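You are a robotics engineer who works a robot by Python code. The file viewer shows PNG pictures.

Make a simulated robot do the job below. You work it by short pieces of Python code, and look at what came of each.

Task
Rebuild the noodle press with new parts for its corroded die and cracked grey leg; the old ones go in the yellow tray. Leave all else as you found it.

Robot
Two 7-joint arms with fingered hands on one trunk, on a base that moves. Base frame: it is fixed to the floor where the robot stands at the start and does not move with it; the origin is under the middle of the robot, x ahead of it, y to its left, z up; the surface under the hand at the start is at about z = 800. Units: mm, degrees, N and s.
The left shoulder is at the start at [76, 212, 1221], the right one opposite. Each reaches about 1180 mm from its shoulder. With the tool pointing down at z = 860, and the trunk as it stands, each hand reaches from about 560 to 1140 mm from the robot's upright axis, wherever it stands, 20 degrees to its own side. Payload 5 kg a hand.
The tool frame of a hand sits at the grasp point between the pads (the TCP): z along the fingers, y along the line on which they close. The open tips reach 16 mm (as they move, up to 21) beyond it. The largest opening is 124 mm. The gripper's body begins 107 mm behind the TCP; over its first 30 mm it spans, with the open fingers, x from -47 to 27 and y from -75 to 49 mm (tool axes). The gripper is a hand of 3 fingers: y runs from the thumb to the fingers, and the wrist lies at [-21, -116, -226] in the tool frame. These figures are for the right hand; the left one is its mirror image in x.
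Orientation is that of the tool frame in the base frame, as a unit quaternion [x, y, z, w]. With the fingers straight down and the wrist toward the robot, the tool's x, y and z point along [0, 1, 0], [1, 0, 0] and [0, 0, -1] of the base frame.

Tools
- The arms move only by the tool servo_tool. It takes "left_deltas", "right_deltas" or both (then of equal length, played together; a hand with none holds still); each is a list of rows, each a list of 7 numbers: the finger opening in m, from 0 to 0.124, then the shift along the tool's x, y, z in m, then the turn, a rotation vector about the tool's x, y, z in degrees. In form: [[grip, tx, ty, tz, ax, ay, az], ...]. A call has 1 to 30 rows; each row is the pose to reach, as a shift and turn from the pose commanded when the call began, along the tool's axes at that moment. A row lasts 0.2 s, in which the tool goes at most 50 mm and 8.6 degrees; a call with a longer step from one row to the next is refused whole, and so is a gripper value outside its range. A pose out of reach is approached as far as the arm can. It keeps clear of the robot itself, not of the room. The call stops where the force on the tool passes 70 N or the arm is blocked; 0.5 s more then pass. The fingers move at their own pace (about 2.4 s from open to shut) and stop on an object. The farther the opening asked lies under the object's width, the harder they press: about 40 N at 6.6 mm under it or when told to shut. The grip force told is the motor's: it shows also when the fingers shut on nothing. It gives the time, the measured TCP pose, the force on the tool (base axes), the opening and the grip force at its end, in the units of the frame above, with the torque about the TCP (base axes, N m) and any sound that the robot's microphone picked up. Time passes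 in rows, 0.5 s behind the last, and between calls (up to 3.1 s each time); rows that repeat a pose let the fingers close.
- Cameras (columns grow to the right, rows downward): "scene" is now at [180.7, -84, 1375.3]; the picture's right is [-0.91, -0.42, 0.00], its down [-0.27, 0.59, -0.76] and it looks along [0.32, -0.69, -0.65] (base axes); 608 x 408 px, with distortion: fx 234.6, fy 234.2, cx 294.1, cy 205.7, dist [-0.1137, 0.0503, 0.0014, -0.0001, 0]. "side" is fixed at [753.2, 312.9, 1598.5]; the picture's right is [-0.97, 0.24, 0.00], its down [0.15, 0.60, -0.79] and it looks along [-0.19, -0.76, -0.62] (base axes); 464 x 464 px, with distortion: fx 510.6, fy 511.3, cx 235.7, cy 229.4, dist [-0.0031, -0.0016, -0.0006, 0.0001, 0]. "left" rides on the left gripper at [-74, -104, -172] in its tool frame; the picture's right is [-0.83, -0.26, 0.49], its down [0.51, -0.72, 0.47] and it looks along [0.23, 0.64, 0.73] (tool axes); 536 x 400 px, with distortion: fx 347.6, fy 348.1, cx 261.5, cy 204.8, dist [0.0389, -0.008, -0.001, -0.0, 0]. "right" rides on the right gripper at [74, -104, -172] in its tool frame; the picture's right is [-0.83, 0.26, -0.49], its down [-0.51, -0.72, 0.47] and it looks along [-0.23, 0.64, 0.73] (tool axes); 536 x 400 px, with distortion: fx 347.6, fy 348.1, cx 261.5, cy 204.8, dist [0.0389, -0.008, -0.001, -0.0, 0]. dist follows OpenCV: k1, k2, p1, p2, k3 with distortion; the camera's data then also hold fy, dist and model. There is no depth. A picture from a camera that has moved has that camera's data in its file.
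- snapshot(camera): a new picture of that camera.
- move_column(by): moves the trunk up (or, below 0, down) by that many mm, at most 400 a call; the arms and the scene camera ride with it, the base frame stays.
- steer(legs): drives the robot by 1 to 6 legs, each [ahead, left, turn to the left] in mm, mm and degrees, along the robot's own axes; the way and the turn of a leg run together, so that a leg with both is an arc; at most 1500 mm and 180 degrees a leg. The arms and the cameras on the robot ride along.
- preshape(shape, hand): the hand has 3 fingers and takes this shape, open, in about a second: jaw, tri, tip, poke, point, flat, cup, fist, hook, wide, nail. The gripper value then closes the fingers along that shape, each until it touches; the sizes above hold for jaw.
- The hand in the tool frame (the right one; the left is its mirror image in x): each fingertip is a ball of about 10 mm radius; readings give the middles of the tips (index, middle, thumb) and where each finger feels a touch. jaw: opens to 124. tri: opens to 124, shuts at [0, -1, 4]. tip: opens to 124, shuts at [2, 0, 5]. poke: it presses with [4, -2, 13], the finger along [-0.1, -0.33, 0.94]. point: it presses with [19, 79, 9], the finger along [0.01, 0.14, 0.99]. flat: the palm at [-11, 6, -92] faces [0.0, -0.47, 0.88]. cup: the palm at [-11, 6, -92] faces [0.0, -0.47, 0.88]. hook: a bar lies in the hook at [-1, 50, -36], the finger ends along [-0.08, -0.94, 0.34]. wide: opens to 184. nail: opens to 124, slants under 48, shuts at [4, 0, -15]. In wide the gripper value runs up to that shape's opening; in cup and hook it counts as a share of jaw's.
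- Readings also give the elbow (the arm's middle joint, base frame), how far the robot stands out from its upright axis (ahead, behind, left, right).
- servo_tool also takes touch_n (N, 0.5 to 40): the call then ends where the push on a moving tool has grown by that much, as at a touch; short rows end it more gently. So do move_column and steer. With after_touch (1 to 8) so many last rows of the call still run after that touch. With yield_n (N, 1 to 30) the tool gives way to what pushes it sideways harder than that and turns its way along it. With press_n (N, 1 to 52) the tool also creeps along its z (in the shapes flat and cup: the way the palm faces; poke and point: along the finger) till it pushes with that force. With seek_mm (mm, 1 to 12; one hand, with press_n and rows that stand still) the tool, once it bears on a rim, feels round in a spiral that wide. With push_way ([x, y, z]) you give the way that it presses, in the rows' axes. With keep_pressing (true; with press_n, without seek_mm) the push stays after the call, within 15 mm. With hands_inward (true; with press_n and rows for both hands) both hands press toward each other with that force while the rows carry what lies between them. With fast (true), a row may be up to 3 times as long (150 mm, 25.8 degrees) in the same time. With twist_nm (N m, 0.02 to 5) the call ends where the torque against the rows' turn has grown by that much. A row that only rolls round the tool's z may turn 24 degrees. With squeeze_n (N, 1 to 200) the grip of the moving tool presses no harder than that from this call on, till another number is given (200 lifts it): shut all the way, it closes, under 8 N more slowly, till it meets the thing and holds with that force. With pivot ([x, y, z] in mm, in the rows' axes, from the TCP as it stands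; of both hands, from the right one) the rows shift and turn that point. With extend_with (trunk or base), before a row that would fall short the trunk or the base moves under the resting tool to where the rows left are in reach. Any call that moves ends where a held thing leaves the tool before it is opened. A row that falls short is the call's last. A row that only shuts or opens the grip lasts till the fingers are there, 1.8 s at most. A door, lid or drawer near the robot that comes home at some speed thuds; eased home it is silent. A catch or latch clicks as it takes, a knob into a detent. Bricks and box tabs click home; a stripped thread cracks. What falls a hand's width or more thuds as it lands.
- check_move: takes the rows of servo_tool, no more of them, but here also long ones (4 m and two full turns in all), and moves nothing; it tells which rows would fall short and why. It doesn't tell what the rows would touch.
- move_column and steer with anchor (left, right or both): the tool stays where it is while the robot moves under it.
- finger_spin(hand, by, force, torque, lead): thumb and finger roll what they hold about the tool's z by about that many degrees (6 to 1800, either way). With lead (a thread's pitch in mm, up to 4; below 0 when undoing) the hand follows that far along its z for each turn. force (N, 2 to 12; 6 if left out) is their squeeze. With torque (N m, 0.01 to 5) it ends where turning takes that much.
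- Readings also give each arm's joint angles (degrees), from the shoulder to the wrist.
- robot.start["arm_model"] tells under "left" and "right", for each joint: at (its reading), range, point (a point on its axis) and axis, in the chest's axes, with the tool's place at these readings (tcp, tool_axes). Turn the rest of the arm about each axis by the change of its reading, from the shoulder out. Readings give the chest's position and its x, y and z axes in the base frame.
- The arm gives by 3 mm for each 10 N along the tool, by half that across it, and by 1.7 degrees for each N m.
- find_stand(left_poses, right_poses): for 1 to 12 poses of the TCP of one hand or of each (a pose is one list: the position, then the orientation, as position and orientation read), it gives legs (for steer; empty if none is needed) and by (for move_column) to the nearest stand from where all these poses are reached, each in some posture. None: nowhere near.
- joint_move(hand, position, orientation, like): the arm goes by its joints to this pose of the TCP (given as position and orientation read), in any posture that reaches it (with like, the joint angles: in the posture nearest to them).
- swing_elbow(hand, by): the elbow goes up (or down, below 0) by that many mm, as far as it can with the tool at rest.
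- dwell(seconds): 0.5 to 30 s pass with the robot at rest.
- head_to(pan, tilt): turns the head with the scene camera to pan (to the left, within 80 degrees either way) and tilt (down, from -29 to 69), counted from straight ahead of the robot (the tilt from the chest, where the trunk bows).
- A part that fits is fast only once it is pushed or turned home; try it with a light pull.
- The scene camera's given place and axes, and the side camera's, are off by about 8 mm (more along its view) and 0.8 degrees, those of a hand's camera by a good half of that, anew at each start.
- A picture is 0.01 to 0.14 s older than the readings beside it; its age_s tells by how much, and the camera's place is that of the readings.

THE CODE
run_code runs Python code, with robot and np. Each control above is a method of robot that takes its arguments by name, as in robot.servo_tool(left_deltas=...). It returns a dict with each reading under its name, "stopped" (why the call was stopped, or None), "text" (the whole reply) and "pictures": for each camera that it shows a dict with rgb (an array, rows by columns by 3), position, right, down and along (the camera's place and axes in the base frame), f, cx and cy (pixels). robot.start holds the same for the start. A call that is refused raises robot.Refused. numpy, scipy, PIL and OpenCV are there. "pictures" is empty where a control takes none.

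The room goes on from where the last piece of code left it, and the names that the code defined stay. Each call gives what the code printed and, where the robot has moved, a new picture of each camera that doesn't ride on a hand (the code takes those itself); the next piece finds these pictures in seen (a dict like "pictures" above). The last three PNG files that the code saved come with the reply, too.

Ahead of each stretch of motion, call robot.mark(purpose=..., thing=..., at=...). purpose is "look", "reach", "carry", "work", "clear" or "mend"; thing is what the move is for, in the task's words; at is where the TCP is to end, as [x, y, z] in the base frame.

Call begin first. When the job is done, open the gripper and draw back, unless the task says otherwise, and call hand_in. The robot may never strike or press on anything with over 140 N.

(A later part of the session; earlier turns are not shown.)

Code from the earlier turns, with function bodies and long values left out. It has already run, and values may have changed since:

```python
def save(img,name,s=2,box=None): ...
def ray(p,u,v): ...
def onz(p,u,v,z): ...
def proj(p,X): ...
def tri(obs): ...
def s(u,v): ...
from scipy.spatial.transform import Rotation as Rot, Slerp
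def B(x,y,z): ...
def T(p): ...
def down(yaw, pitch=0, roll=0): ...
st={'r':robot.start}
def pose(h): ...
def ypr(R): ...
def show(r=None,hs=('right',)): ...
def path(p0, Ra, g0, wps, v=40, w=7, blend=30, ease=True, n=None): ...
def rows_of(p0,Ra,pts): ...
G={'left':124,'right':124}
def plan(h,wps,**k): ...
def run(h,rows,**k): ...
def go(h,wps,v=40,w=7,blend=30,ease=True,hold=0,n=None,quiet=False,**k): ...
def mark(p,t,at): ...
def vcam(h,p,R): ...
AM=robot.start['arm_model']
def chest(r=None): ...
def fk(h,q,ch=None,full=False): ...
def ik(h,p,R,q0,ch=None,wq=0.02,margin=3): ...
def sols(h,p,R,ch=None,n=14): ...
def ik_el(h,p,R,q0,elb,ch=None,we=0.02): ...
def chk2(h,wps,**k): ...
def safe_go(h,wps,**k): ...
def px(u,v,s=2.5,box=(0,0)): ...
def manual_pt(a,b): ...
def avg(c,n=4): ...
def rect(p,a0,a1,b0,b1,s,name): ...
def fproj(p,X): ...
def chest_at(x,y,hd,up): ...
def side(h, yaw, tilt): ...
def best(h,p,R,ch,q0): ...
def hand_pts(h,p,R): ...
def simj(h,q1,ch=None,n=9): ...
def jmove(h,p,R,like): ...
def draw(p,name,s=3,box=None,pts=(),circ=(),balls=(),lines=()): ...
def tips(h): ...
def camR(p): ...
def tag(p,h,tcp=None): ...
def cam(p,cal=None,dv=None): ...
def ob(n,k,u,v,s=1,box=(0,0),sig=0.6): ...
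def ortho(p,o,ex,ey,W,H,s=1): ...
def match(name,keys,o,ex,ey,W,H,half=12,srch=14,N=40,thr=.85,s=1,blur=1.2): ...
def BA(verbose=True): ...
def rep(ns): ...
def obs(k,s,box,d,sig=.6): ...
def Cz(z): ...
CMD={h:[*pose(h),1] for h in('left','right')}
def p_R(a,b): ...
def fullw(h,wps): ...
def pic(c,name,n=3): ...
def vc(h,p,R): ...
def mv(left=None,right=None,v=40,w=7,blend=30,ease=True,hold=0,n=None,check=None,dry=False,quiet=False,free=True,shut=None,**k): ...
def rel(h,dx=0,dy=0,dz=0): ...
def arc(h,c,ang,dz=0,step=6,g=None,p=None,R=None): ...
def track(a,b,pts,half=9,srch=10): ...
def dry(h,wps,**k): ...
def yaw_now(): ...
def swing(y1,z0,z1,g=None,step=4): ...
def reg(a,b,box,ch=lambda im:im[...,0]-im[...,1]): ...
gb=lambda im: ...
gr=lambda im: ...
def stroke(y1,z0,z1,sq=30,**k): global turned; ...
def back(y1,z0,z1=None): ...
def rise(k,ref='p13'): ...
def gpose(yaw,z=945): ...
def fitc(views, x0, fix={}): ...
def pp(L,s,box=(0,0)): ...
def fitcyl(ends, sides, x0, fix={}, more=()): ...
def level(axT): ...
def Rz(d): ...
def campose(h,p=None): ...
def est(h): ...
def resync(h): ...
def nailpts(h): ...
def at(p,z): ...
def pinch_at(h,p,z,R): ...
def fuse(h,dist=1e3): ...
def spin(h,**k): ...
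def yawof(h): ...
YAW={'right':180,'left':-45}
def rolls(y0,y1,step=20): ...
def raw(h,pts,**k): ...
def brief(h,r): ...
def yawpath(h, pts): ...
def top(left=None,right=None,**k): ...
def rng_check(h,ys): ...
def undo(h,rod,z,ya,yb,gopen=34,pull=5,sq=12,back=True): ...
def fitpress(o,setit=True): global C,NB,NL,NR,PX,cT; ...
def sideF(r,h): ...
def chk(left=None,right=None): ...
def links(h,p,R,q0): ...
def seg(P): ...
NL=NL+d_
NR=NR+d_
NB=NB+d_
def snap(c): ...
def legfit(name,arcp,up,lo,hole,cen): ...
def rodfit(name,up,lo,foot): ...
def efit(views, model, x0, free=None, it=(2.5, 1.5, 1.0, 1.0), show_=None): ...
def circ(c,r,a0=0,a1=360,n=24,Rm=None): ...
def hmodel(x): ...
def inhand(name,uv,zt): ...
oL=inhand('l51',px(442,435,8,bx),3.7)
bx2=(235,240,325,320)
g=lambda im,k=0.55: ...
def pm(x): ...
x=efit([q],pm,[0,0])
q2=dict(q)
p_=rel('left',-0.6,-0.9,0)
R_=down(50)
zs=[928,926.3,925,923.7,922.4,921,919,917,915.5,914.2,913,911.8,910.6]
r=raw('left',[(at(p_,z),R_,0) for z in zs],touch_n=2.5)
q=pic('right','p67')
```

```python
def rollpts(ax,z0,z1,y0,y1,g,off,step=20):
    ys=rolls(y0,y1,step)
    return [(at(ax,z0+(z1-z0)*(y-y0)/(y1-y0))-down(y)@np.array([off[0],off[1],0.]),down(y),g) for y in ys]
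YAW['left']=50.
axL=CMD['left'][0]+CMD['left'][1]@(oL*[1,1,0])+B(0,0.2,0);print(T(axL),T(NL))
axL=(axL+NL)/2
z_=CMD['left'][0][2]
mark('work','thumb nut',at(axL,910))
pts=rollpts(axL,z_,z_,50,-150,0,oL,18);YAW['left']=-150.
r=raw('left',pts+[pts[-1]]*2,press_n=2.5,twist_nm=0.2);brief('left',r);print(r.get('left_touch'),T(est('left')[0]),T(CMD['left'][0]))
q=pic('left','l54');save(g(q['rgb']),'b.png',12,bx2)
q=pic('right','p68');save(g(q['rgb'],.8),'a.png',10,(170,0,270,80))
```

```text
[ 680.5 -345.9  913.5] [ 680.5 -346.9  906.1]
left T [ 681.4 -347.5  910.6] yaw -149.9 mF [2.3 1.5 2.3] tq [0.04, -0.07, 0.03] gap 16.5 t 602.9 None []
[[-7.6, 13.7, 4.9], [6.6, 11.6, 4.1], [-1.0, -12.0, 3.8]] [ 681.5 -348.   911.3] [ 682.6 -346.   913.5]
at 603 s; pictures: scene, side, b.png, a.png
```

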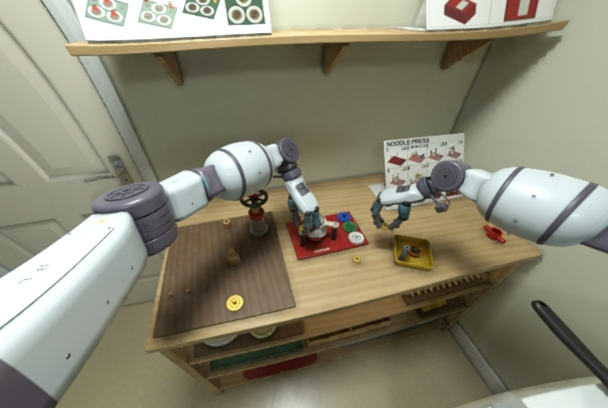

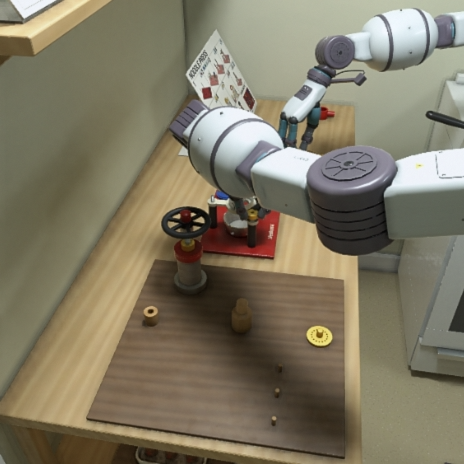

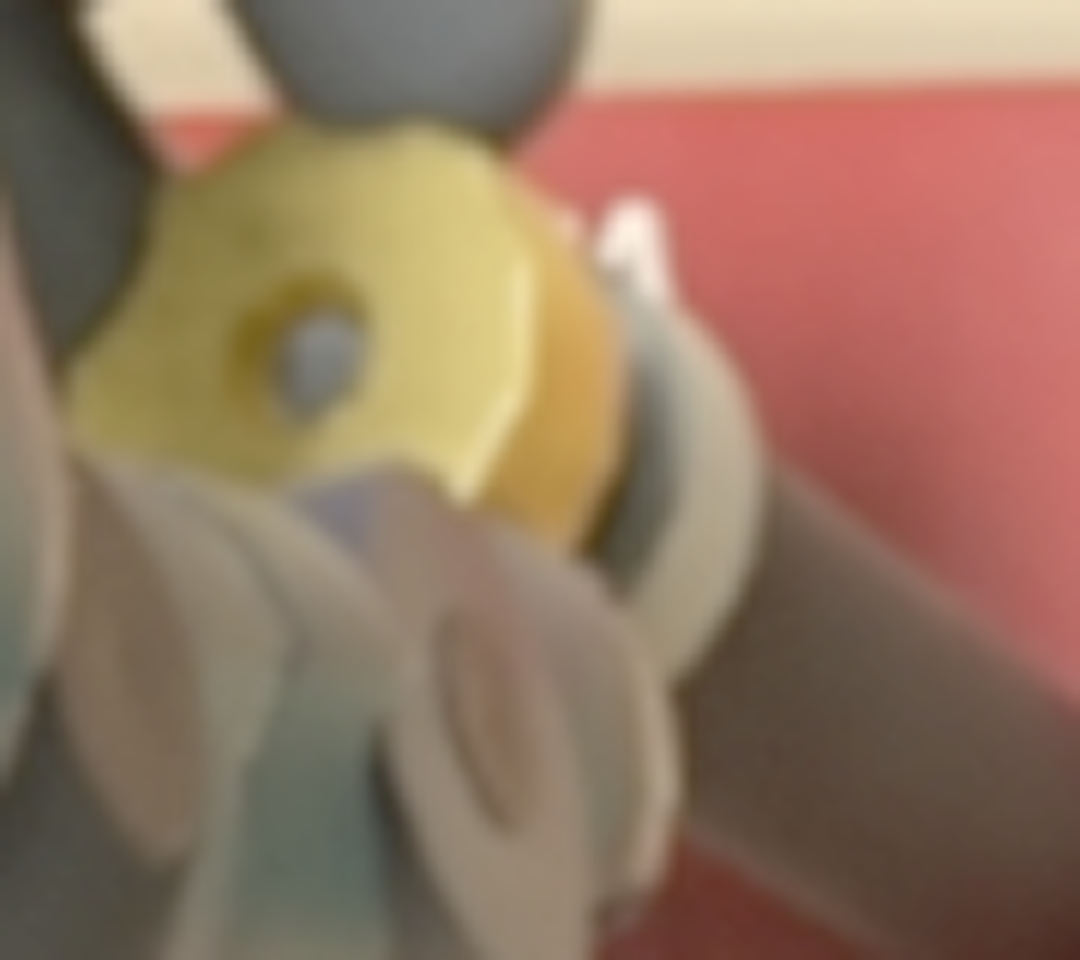

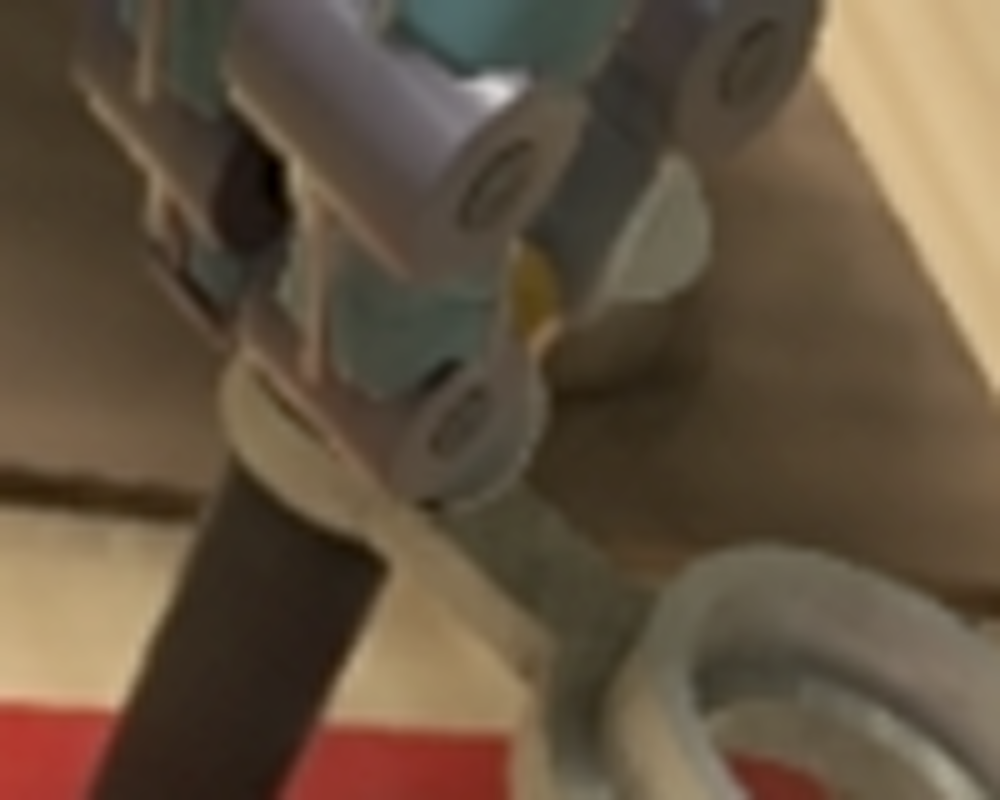

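```python
def regrip(h,ax,z,ya,gopen=32,sync=False):
    p0,R0_=CMD[h][:2];y0=YAW[h]
    if sync:
        raw(h,[(p0,R0_,G[h]),(p0,R0_,gopen)]);print('  free: est-CMD',T(est(h)[0]-CMD[h][0]),T(st['r'][h+'_wrist_force']));resync(h);pre=[]
    else: pre=[(p0,R0_,G[h]),(p0,R0_,gopen)]
    pts=pre+rollpts(ax,z,z,y0,ya,gopen,(0,1),22);YAW[h]=ya
    r=raw(h,pts);print('  back: est-CMD',T(est(h)[0]-CMD[h][0]),'F',T(r[h+'_wrist_force']),r['stopped']);return r
def turn(h,ax,z,yb,tw=0.15,sq=12,lead=0.5,step=20):
    p0,R0_=CMD[h][:2];y0=YAW[h]
    pts=[(p0,R0_,G[h]),(p0,R0_,0)]+rollpts(ax,z,z-lead,y0,yb,0,(0,1),step);pts+=[pts[-1]]*2;YAW[h]=(y0+yb)/2
    r=raw(h,pts,squeeze_n=sq,twist_nm=tw)
    if not r['stopped']: YAW[h]=yb
    TURN[h]+=y0-YAW[h];brief(h,r);print('  turned',round(TURN[h]));return r
TURN={'left':200,'right':0}
axL=NL.copy()
for i in range(3):
    r=regrip('left',axL,911.6,52,sync=(i==0))
    if r['stopped']: break
    r=turn('left',axL,911.6,-150)
    if r['stopped'] or sideF(r,'left')>8: break
q=pic('left','l55');save(g(q['rgb']),'b.png',12,bx2)
```

```text
free: est-CMD [-0.2 -2.3 -2.6] [ 0.8 -0.4  0. ]
Traceback (most recent call last):
  File "code131", line 17, in <module>
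    r=regrip('left',axL,911.6,52,sync=(i==0))
  File "code131", line 7, in regrip
    r=raw(h,pts);print('  back: est-CMD',T(est(h)[0]-CMD[h][0]),'F',T(r[h+'_wrist_force']),r['stopped']);return r
  File "code74", line 9, in raw
    r=robot.servo_tool(**{h+'_deltas':[[float(x) for x in q] for q in rows]},**k);st['r']=r;G[h]=pts[-1][2]
Refused: row 1 steps farther than a row can; nothing moved
at 605 s; pictures: scene, side
```

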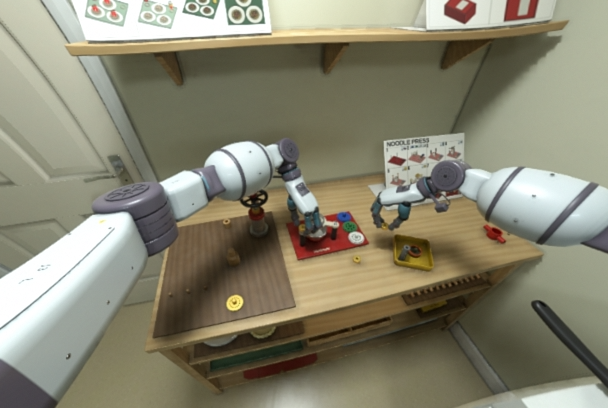

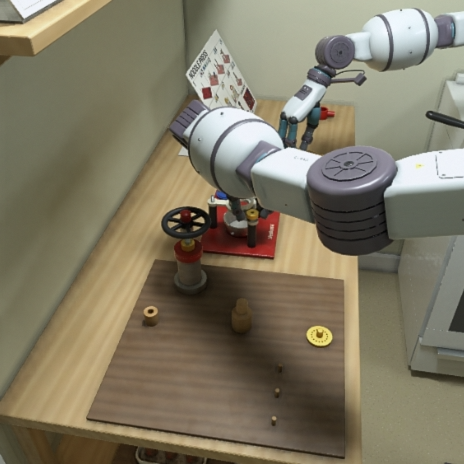

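```python
YAW['left']=ypr(CMD['left'][1])[0];print(YAW['left'])
def regrip(h,ax,z,ya,gopen=32):
    p0,R0_=CMD[h][:2];y0=YAW[h]
    p1=at(ax,z)-down(y0)@np.array([0,1.,0])
    pre=[(p0,R0_,G[h]),(p0,R0_,gopen)] if G[h]<gopen else []
    if np.linalg.norm(p1-p0)>1.2 or Rot.from_matrix(R0_.T@down(y0)).magnitude()>1e-4: pre+=[(p1,down(y0),gopen)]
    pts=pre+rollpts(ax,z,z,y0,ya,gopen,(0,1),22);YAW[h]=(ya+y0)/2
    try: r=raw(h,pts)
    except robot.Refused: YAW[h]=y0;raise
    if not r['stopped']: YAW[h]=ya
    print('  back: est-CMD',T(est(h)[0]-CMD[h][0]),'F',T(r[h+'_wrist_force']),r['stopped']);return r
for i in range(3):
    r=regrip('left',axL,911.6,52)
    if r['stopped']: break
    r=turn('left',axL,911.6,-150)
    if r['stopped'] or sideF(r,'left')>8: break
q=pic('left','l55');save(g(q['rgb']),'b.png',12,bx2)
```

```text
-149.8556951659623
  back: est-CMD [ 0.   1.6 -0.8] F [-0.4  0.2 -0.6] None
left T [ 682.  -347.6  910.3] yaw -150.6 mF [ 1.8 -7.8  0.2] tq [-0.07, 0.05, 0.03] gap 15.3 t 612.4 None []
  turned 402
at 612 s; pictures: scene, side, b.png
```

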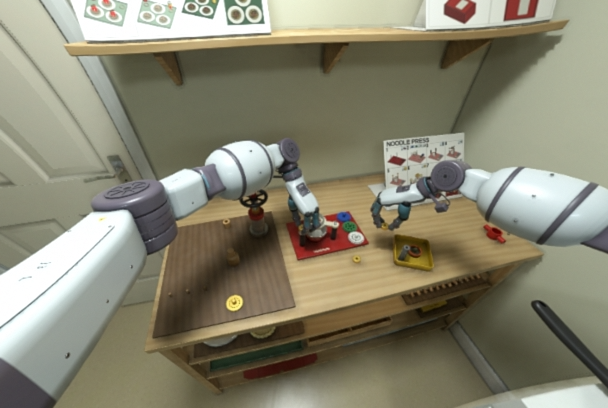

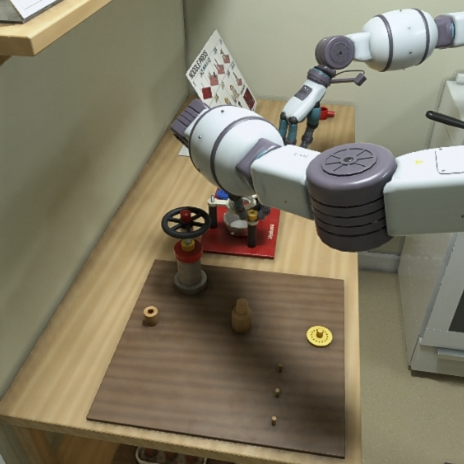

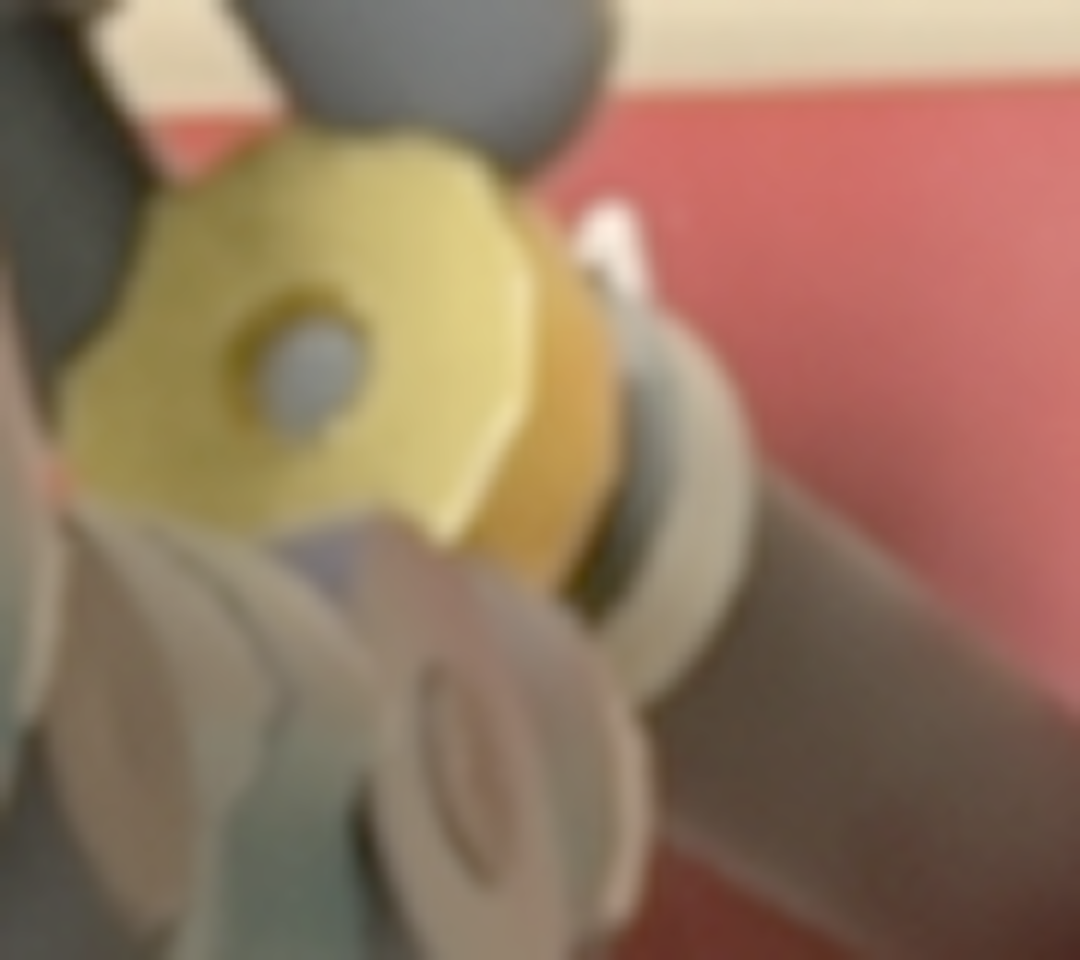

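```python
CMD['left'][0]=CMD['left'][0]+B(0,1.6,-0.6)
for i in range(3):
    r=regrip('left',axL,911.3,52)
    if r['stopped']: break
    r=turn('left',axL,911.3,-150)
    if r['stopped'] or sideF(r,'left')>8: break
q=pic('left','l56');save(g(q['rgb']),'b.png',12,bx2)
```

```text
back: est-CMD [-1.3 -0.2  0.1] F [-0.4  0.6  0. ] None
left T [ 680.7 -348.2  910.1] yaw -150.2 mF [4.  1.8 0. ] tq [-0.02, -0.04, 0.03] gap 19.1 t 621.3 None []
  turned 604
  back: est-CMD [ 0.1  0.4 -0.4] F [-0.3 -0.3  1. ] None
left T [ 681.6 -347.9  910.9] yaw -150.1 mF [1.8 0.4 0.1] tq [-0.06, 0.02, 0.02] gap 19.7 t 630.1 None []
  turned 806
  back: est-CMD [-0.8 -0.8  0.6] F [-0.9  0.3 -1.1] None
left T [ 681.6 -347.5  910.2] yaw -150.3 mF [ 1.6  0.3 -0. ] tq [-0.01, 0.0, 0.07] gap 19.6 t 638.9 None []
  turned 1008
at 639 s; pictures: scene, side, b.png
```

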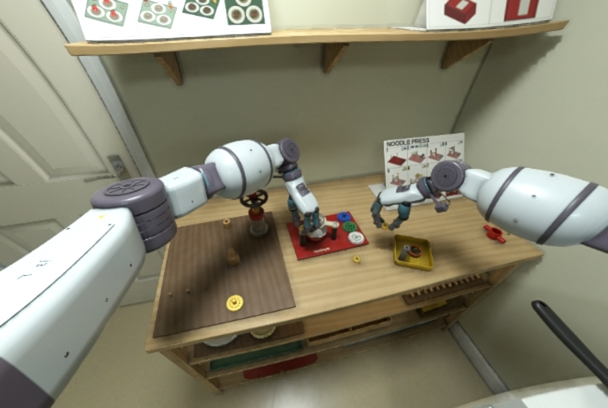

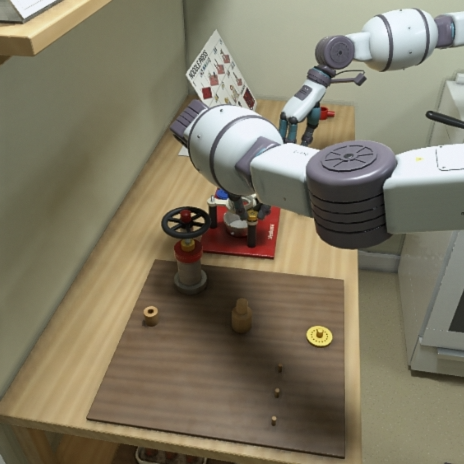

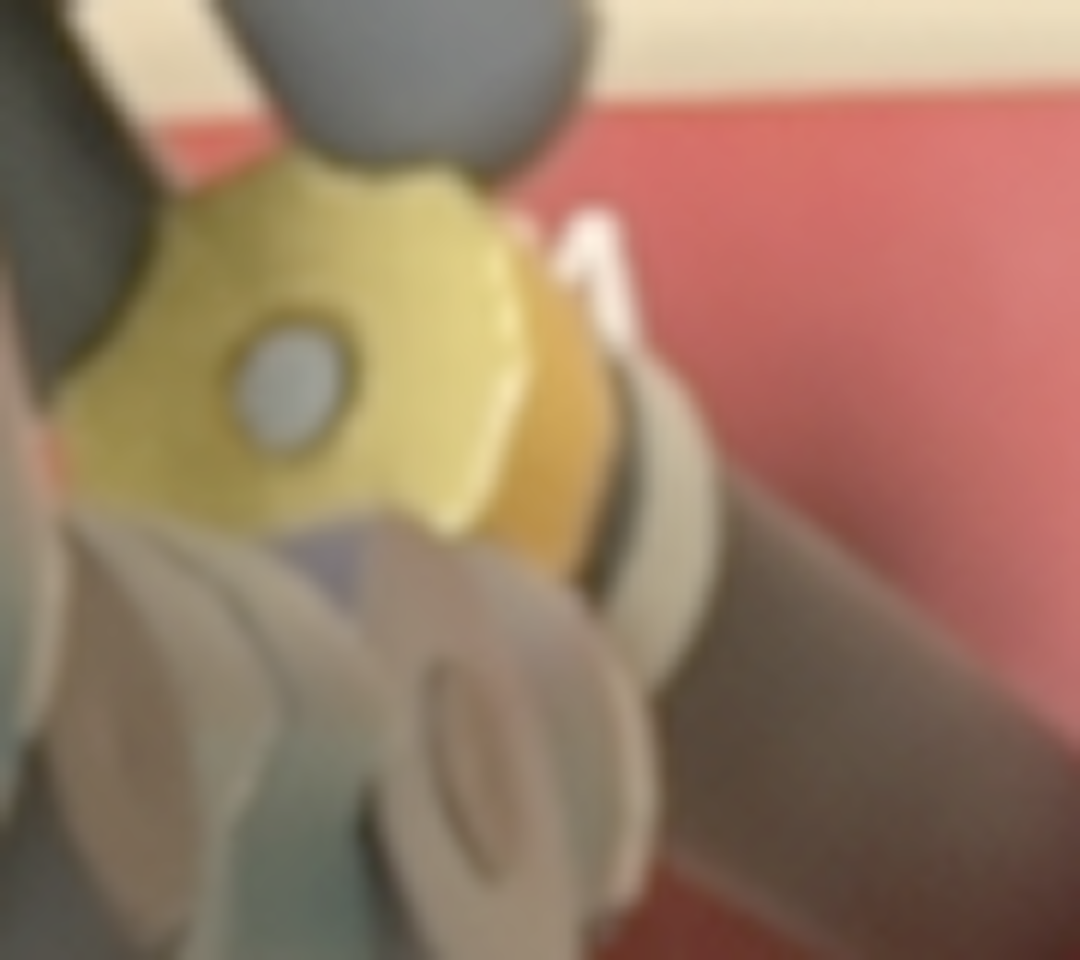

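```python
for i in range(3):
    r=regrip('left',axL,910.6,52)
    if r['stopped']: break
    r=turn('left',axL,910.6,-150,lead=0.3)
    if r['stopped'] or sideF(r,'left')>8 or abs(r['left_wrist_torque'][2])>0.12: break
q=pic('left','l57');save(g(q['rgb']),'b.png',12,bx2);print(r.get('left_touch'))
```

```text
back: est-CMD [ 0.6 -0.2 -0.8] F [0.4 0.1 0.3] None
left T [ 682.4 -347.3  909.5] yaw -149.9 mF [ 0.6 -1.2 -0.3] tq [-0.01, 0.02, 0.02] gap 19.2 t 648.1 None []
  turned 1210
  back: est-CMD [ 0.7 -0.5 -0.6] F [-0.5 -0.1 -0.4] None
left T [ 680.9 -346.7  910.8] yaw -150.4 mF [3.6 2.3 0. ] tq [0.03, -0.05, 0.0] gap 20.2 t 656.7 None []
  turned 1412
  back: est-CMD [-0.1 -0.2 -0.1] F [0.  0.2 0.1] None
left T [ 681.3 -347.2  910.3] yaw -134.3 mF [-2.7  1.2 -0.4] tq [-0.02, 0.03, 0.1] gap 19.1 t 665.3 stopped in row 14 (left hand): the torque grew by the amount asked; the commanded pose is now the measured one []
  turned 1598
[[-7.6, 10.8, 5.3], [9.4, 12.2, 5.4], [0.5, -11.9, 4.3]]
at 665 s; pictures: scene, side, b.png
```

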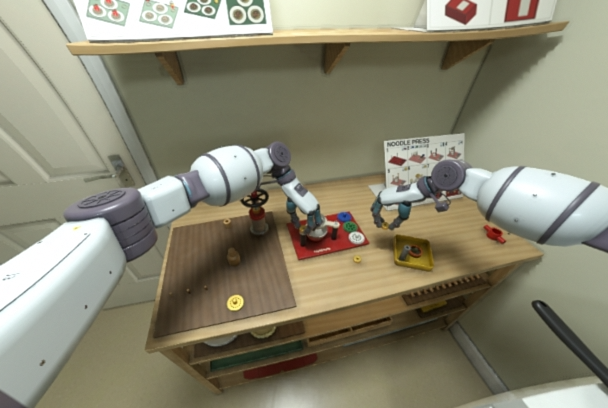

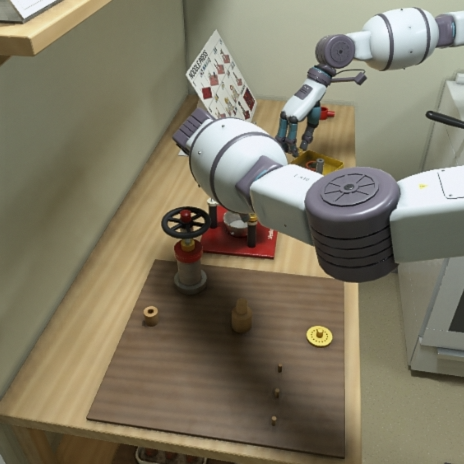

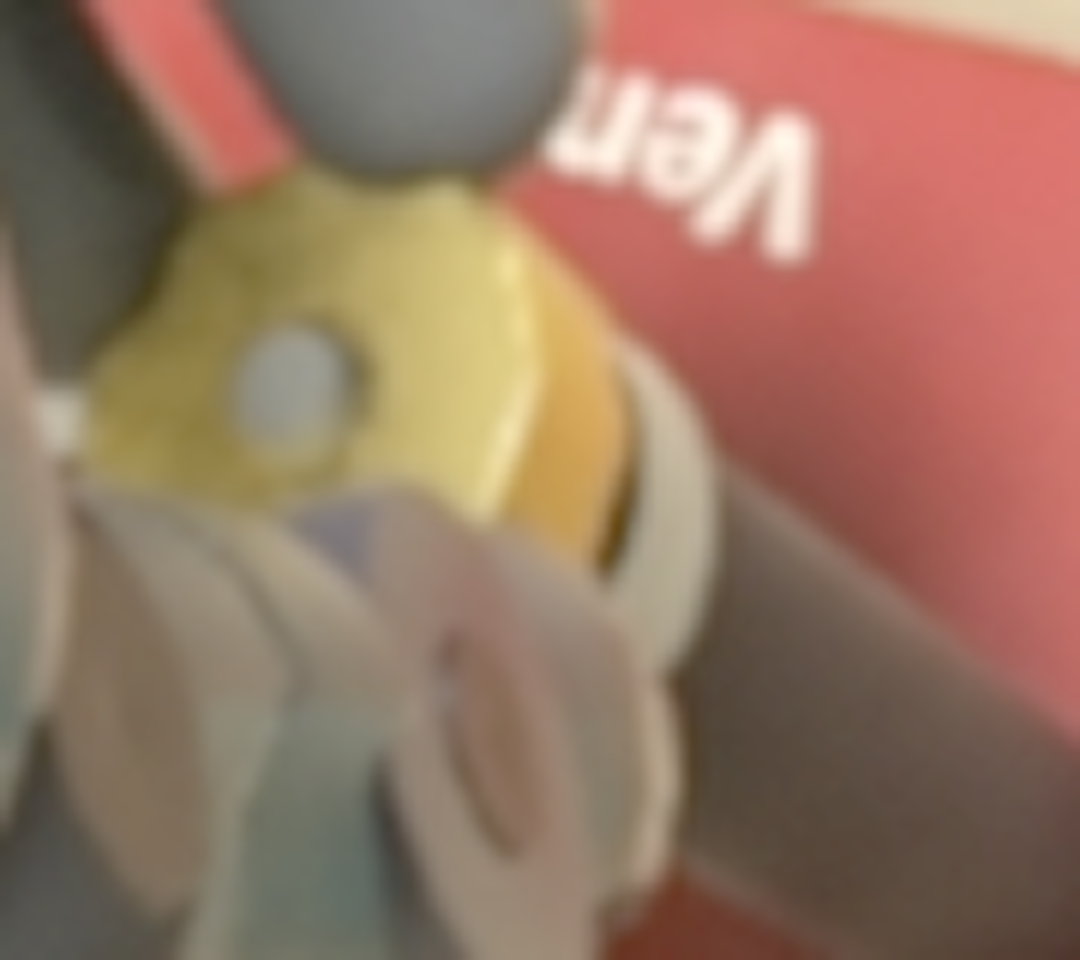

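```python
p0,R0_=CMD['left'][:2]
pts=[(p0,Rz(-a)@R0_,0) for a in (4,8,12,15,15,15)]
r=raw('left',pts,twist_nm=0.12);brief('left',r);print(r.get('left_touch'));YAW['left']=ypr(CMD['left'][1])[0]
q=pic('left','l58');save(g(q['rgb']),'b.png',12,bx2)
```

```text
left T [ 681.1 -346.9  910.6] yaw -149.0 mF [-2.3  3.4 -0.1] tq [0.01, 0.02, 0.2] gap 19.1 t 667.4 None []
[[-7.7, 12.1, 5.0], [8.7, 11.0, 5.0], [0.4, -12.8, 4.8]]
at 667 s; pictures: scene, side, b.png
```

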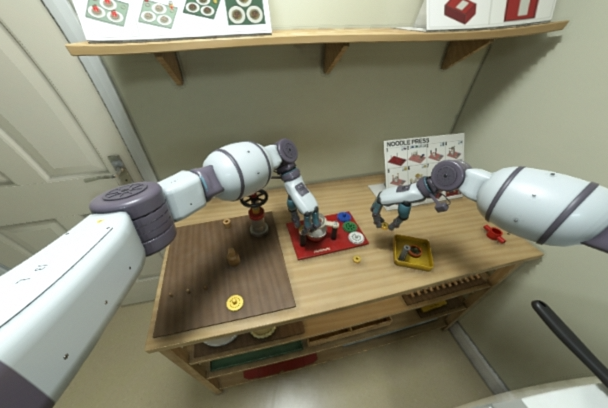

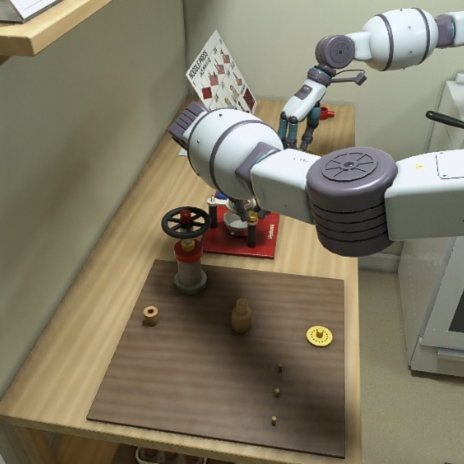

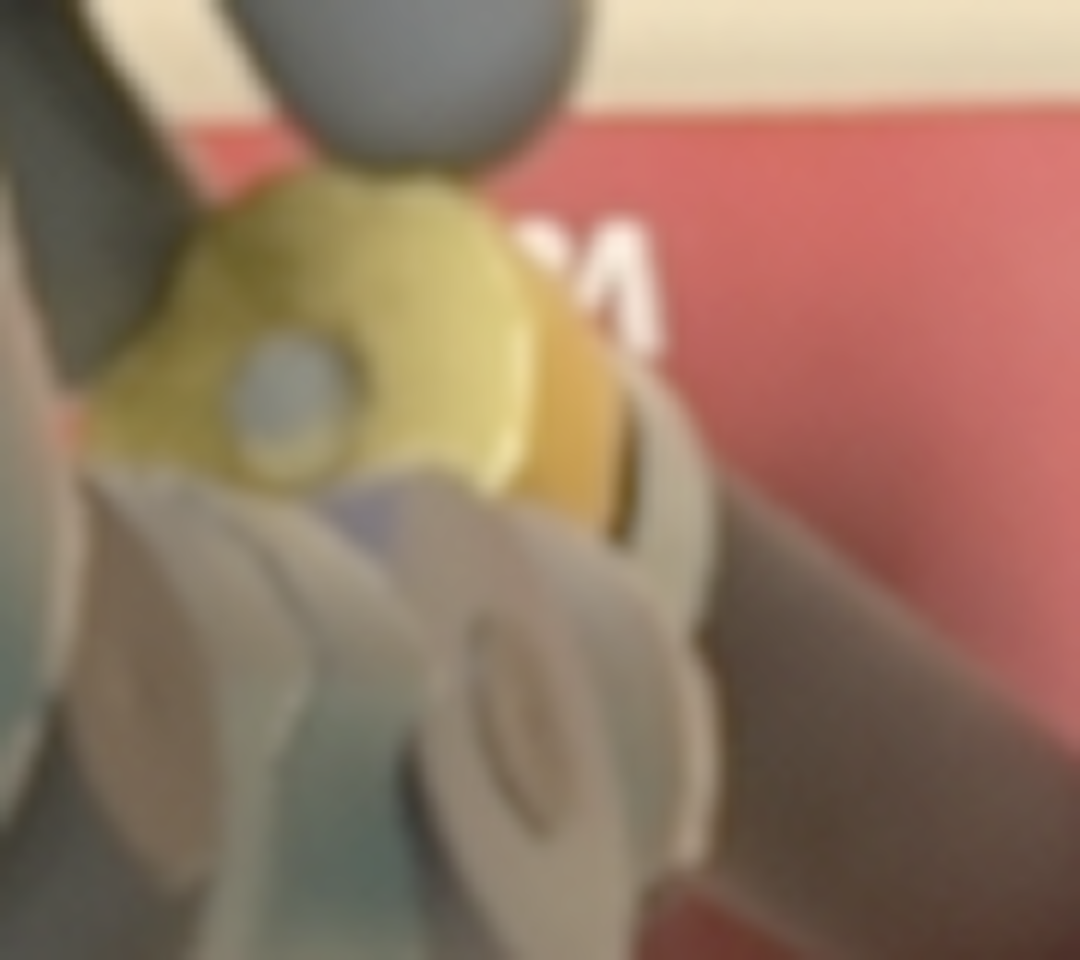

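```python
DN=B(509,-91.5,0)
for y in(-15,-40,-65):
    q_,e=ik('left',at(DN,815),down(y),np.array([70.6,39.4,-84.4,112.3,22.9,-71.3,73.9]));print(y,q_.round(0),round(e,1))
print(AM['left']['range'])
oR=inhand('p66',px(677,668),4.5);print(oR)
tgB=at(NB,931)-down(108)@(oR*[1,1,0])
pL=CMD['left'][0].copy()
top(left=[(at(pL,950),-140,34),(B(600,-230,950),-90,36),(at(DN,900),-40,40),(at(DN,880),-40,40)],right=[(B(620,-590,960),50,0),(B(720,-500,965),85,0),(at(tgB,945),108,0),(at(tgB,931),108,0)],v=32,dry=True)
```

```text
-15 [ 65.  57. -86. 127.  17. -67.  77.] 0.0
-40 [ 72.  61. -92. 124.  28. -46.  51.] 0.0
-65 [ 80.  61. -98. 118.  55. -33.  11.] 0.0
[[-66.0, 170.0], [-23.0, 147.0], [-147.0, 147.0], [2.0, 144.0], [-164.0, 164.0], [-115.0, 115.0], [-172.0, 172.0]]
[0.8 2.  4.5]
16 every row is in reach
left
at 667 s; pictures: scene, side
```

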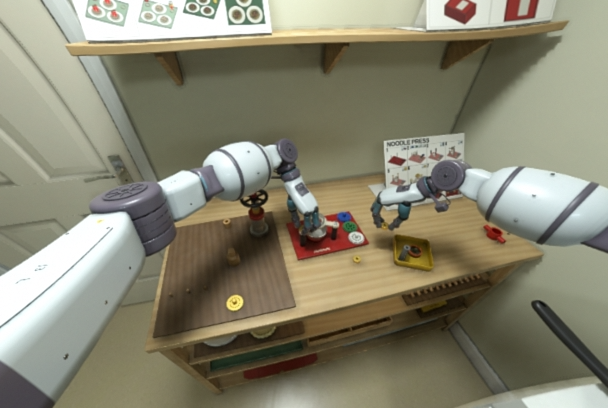

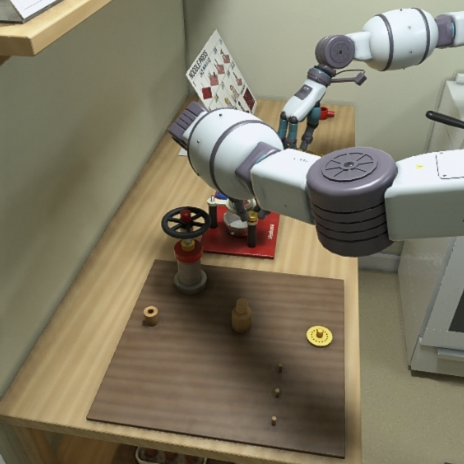

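```python
mark('clear','thumb nut',at(pL,950))
RL=CMD['left'][1];r=raw('left',[(pL,RL,0),(pL,RL,34)])
mark('carry','thumb nut',at(tgB,914))
r=top(left=[(at(pL,950),-140,34),(B(600,-230,950),-90,36),(at(DN,900),-40,40),(at(DN,880),-40,40)],right=[(B(620,-590,960),50,0),(B(720,-500,965),85,0),(at(tgB,945),108,0),(at(tgB,931),108,0)],v=32,hold=2)
bxr=(210,240,300,320)
q=pic('right','p69');q2=dict(q);q2['rgb']=g(q['rgb'],.7);draw(q2,'a.png',2.5,pts=[NL,NR,NB],circ=[(at(NB,891.5),12.9),(Cz(902.8),29.7)]);save(g(q['rgb'],.7),'c.png',12,bxr)
q=pic('left','l59');draw(q,'b.png',2.5,circ=[(at(DN,813),24.5)])
print(T(est('right')[0]),T(CMD['right'][0]))
```

```text
left T [510.1 -91.8 882.8] ypr [-39.7  -0.1   0.4] F_T [ 0.2 -0.2  0.7] tq [0.0, 0.0, 0.0] gap 39.4 gf 0.3 q [80.1, 62.4, -93.9, 128.9, 34.0, -50.6, 51.2] elbT [ 313.7  404.  1222.2]
right T [ 787.4 -408.1  932.9] ypr [107.8  -0.3   0.1] F_T [-0.   0.3  0. ] tq [0.01, -0.01, 0.0] gap 17.9 gf 11.5 q [88.5, 17.3, -69.4, 37.6, 104.2, -91.0, -98.6] elbT [ 407.5 -559.2 1208.4]
time_s: 673.2 | left_mean force: [0.33, 0.06, -0.08] | right_mean force: [-0.16, -0.05, -0.96] | right_touch: [[7.2, 12.6, 4.1], [-8.3, 10.9, 3.8], [0.3, -12.2, 2.6]] | left joints allow a turn about the tool's z of: [220.0, -120.0] | right joints allow a turn about the tool's z of: [260.0, -20.0]
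[ 787.6 -408.4  932.1] [ 788.  -407.2  931.2]
at 673 s; pictures: scene, side, a.png, c.png, b.png
```

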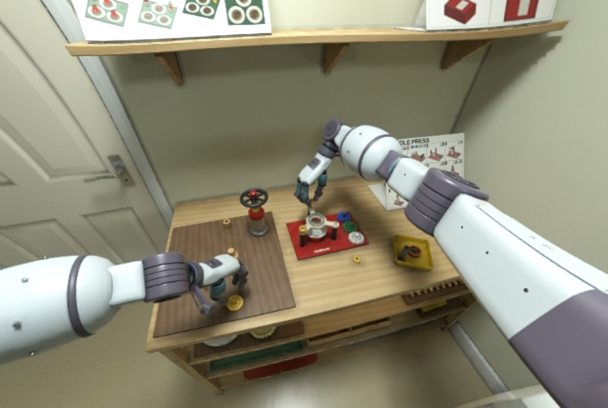

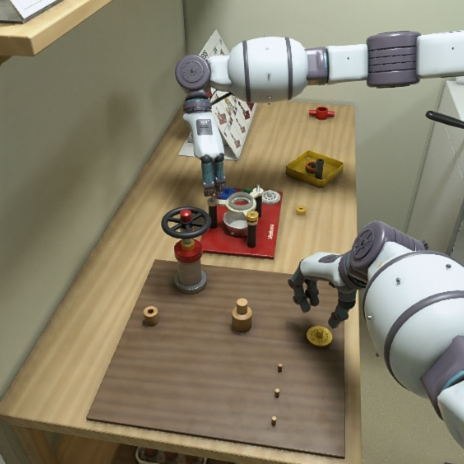

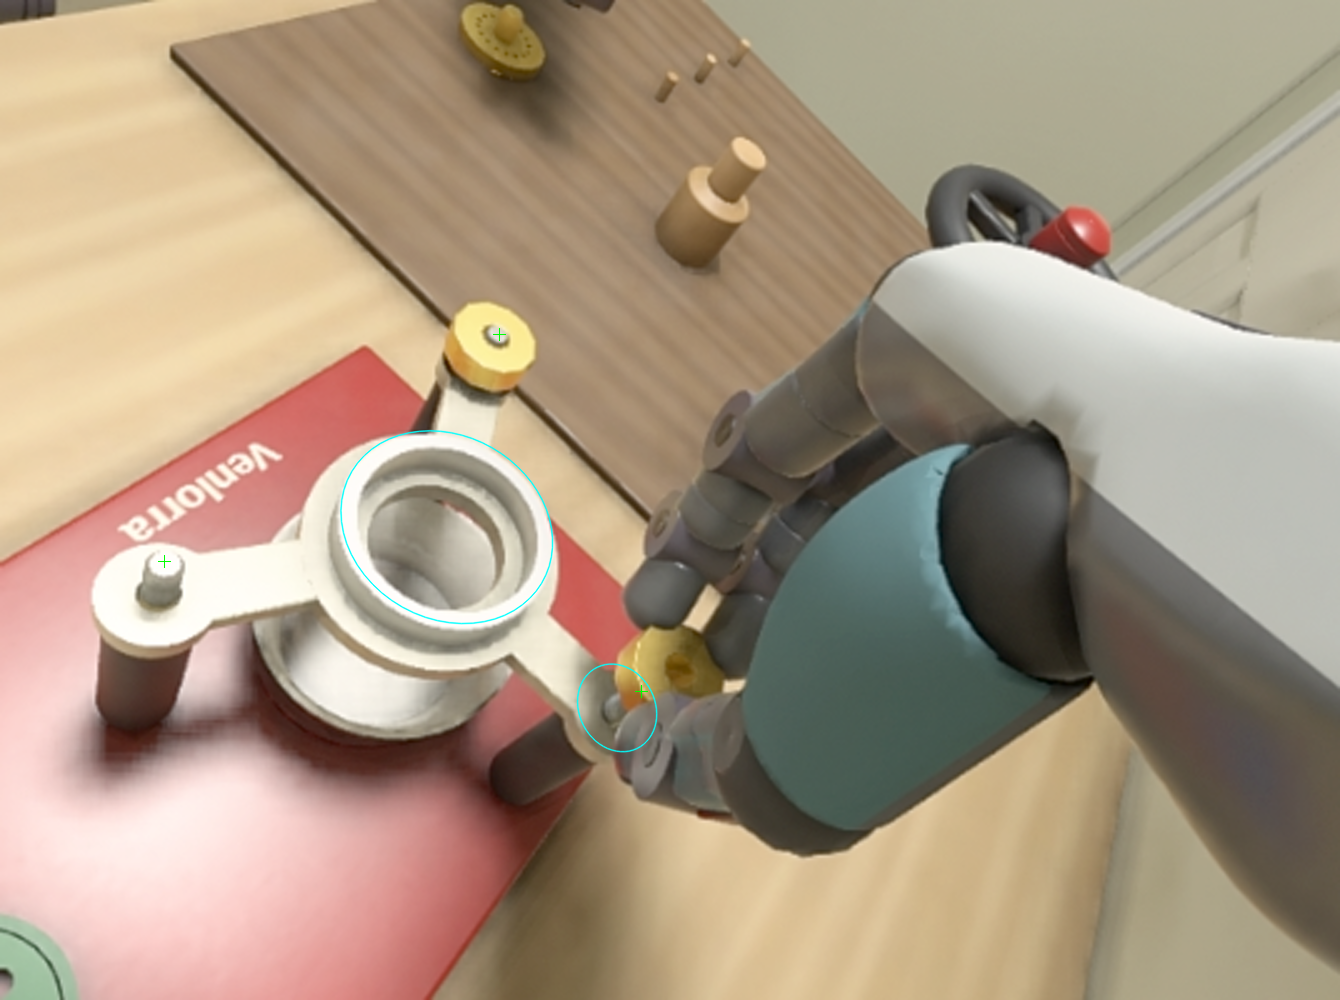

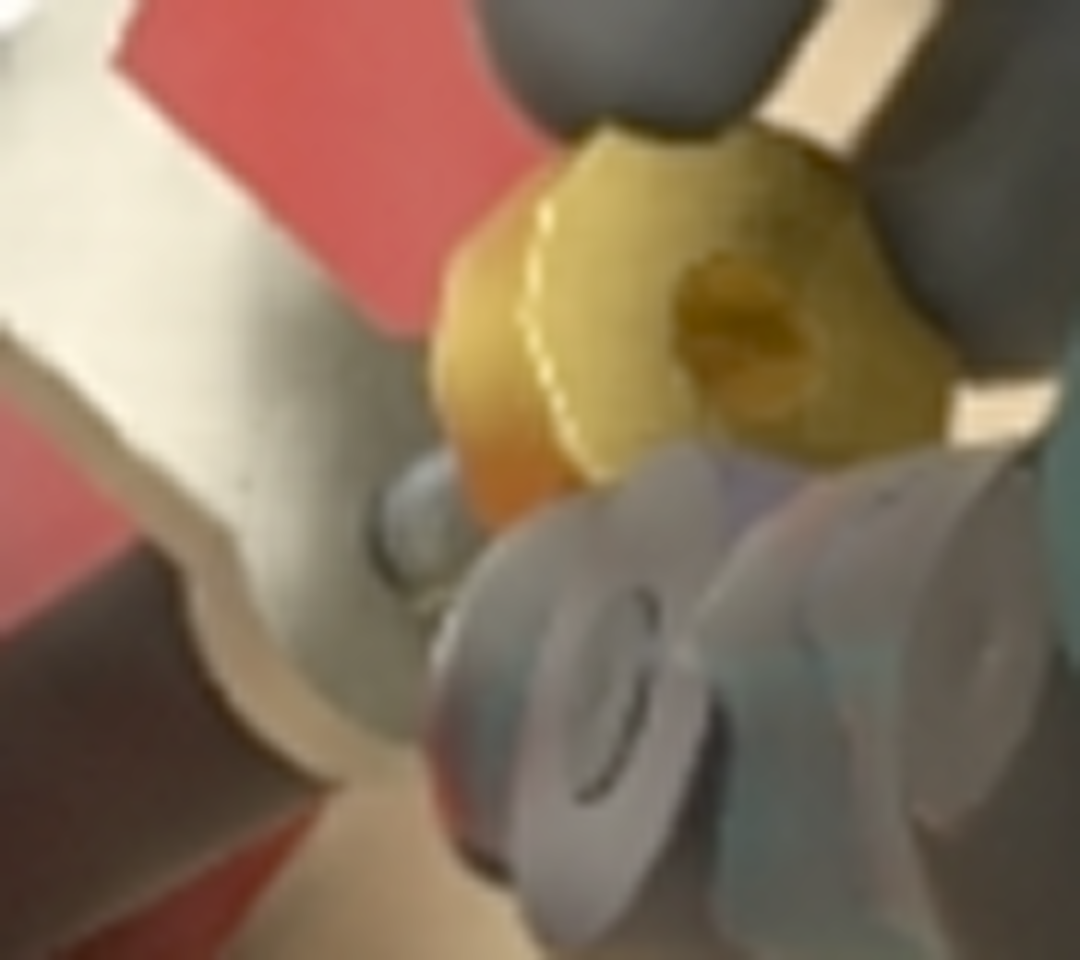

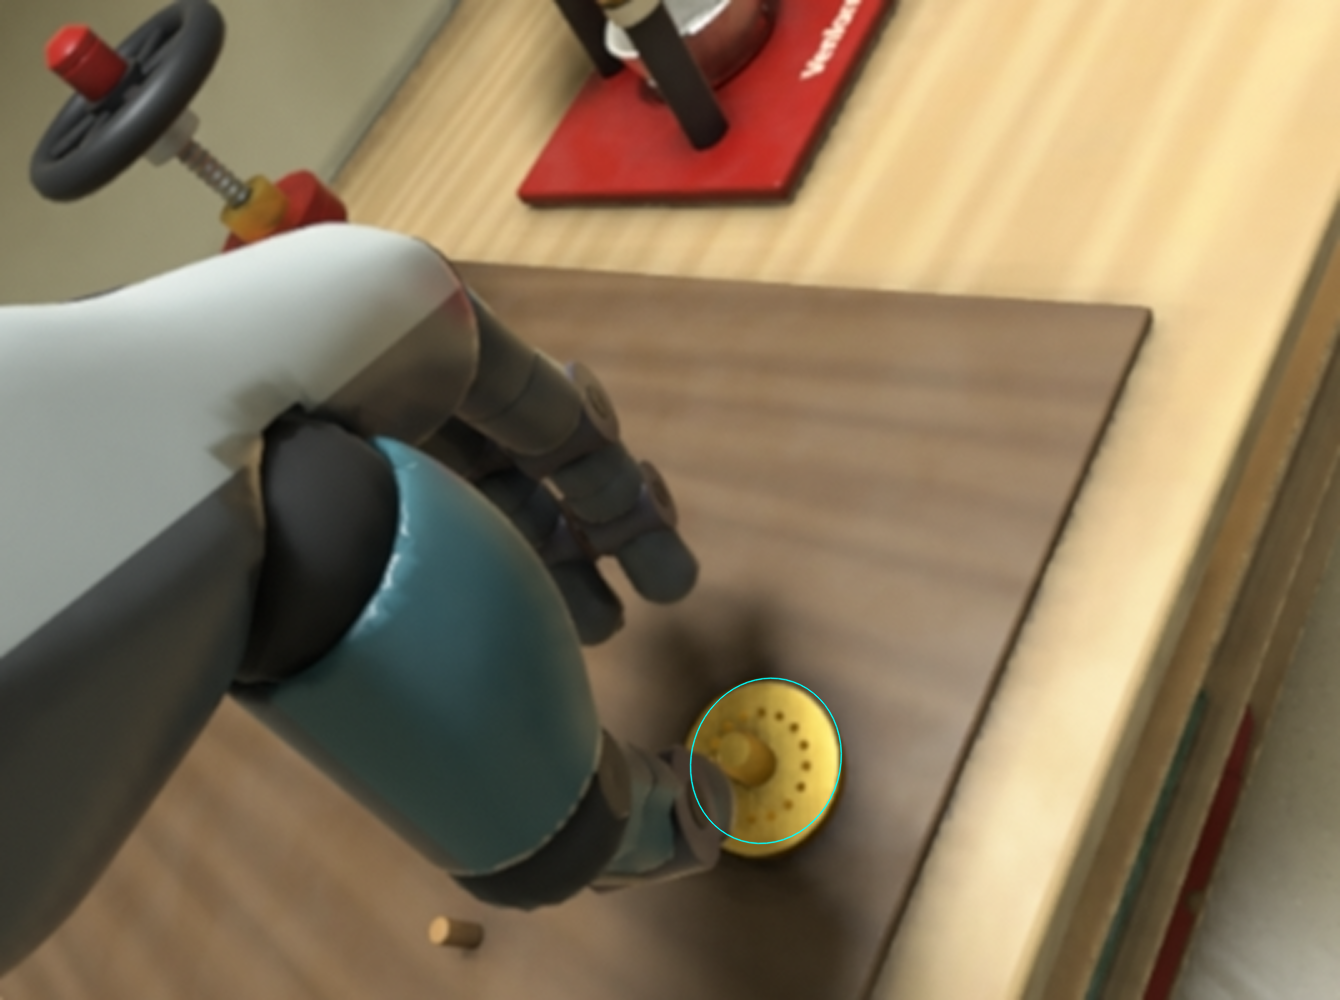

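```python
q=cam('p69');zt=q['Rt'][1][2]
nut=onz(q,*px(742,333,12,bxr),zt-4.5)
pad=fitc([(q,pp([(237,545),(250,615),(300,685),(360,727),(410,741),(400,337)],12,bxr))],[787,-405,891.5,13],fix={'z':891.5,'r':12.9})
print(T(nut),pad,T(NB),T(q['Rt'][1]))
print(T(onz(q,*px(164,563),905.9)),T(NR),T(onz(q,*px(498,334),906)),T(NL))
```

```text
[ 786.8 -406.5  927.6] (array([ 786.7, -407.3,  891.5,   12.9]), 0.42) [ 786.7 -405.3  905.7] [ 787.6 -408.4  932.1]
[ 683.2 -468.8  905.9] [ 682.9 -468.4  905.9] [ 680.4 -347.   906. ] [ 680.5 -346.9  906.1]
at 673 s; pictures: none, as the robot has not moved
```

```python
print(T(onz(q,*px(440,530,12,bxr),891.5)))
p_=rel('right',-0.2,0,0);R_=down(108)
zs=[929,927,925.5,924.2,922.9,921.5,919.5,917.5,916,914.7,913.5,912.3,911.2]
r=raw('right',[(at(p_,z),R_,0) for z in zs],touch_n=2.5);show(r);print(T(p_))
q=pic('right','p70');save(g(q['rgb'],.7),'c.png',12,bxr)
```

```text
[ 787.  -406.4  891.5]
STOPPED: stopped in row 9 (right hand): the force on the tool changed by as much as was asked; the commanded pose now lies on the row's line, as far along as the tool got
right T [ 787.5 -407.5  921.7] ypr [107.8   0.2  -0.3] F_T [ 0.5  2.6 -0.4] tq [0.04, 0.0, 0.02] gap 18.0 gf 11.6 q [87.8, 17.0, -68.8, 36.6, 104.0, -90.6, -99.7] elbT [ 403.7 -556.3 1202. ]
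time_s: 675.4 | right_touch: [[6.9, 13.3, 3.3], [-7.9, 10.7, 4.8], [0.1, -11.8, 4.2]] | right joints allow a turn about the tool's z of: [250.0, -10.0] | stopped in row 9 (right hand): the force on the tool changed by as much as was asked; the commanded pose now lies on the row's line, as far along as the tool got
[ 787.8 -407.2  931.2]
at 675 s; pictures: scene, side, c.png
```

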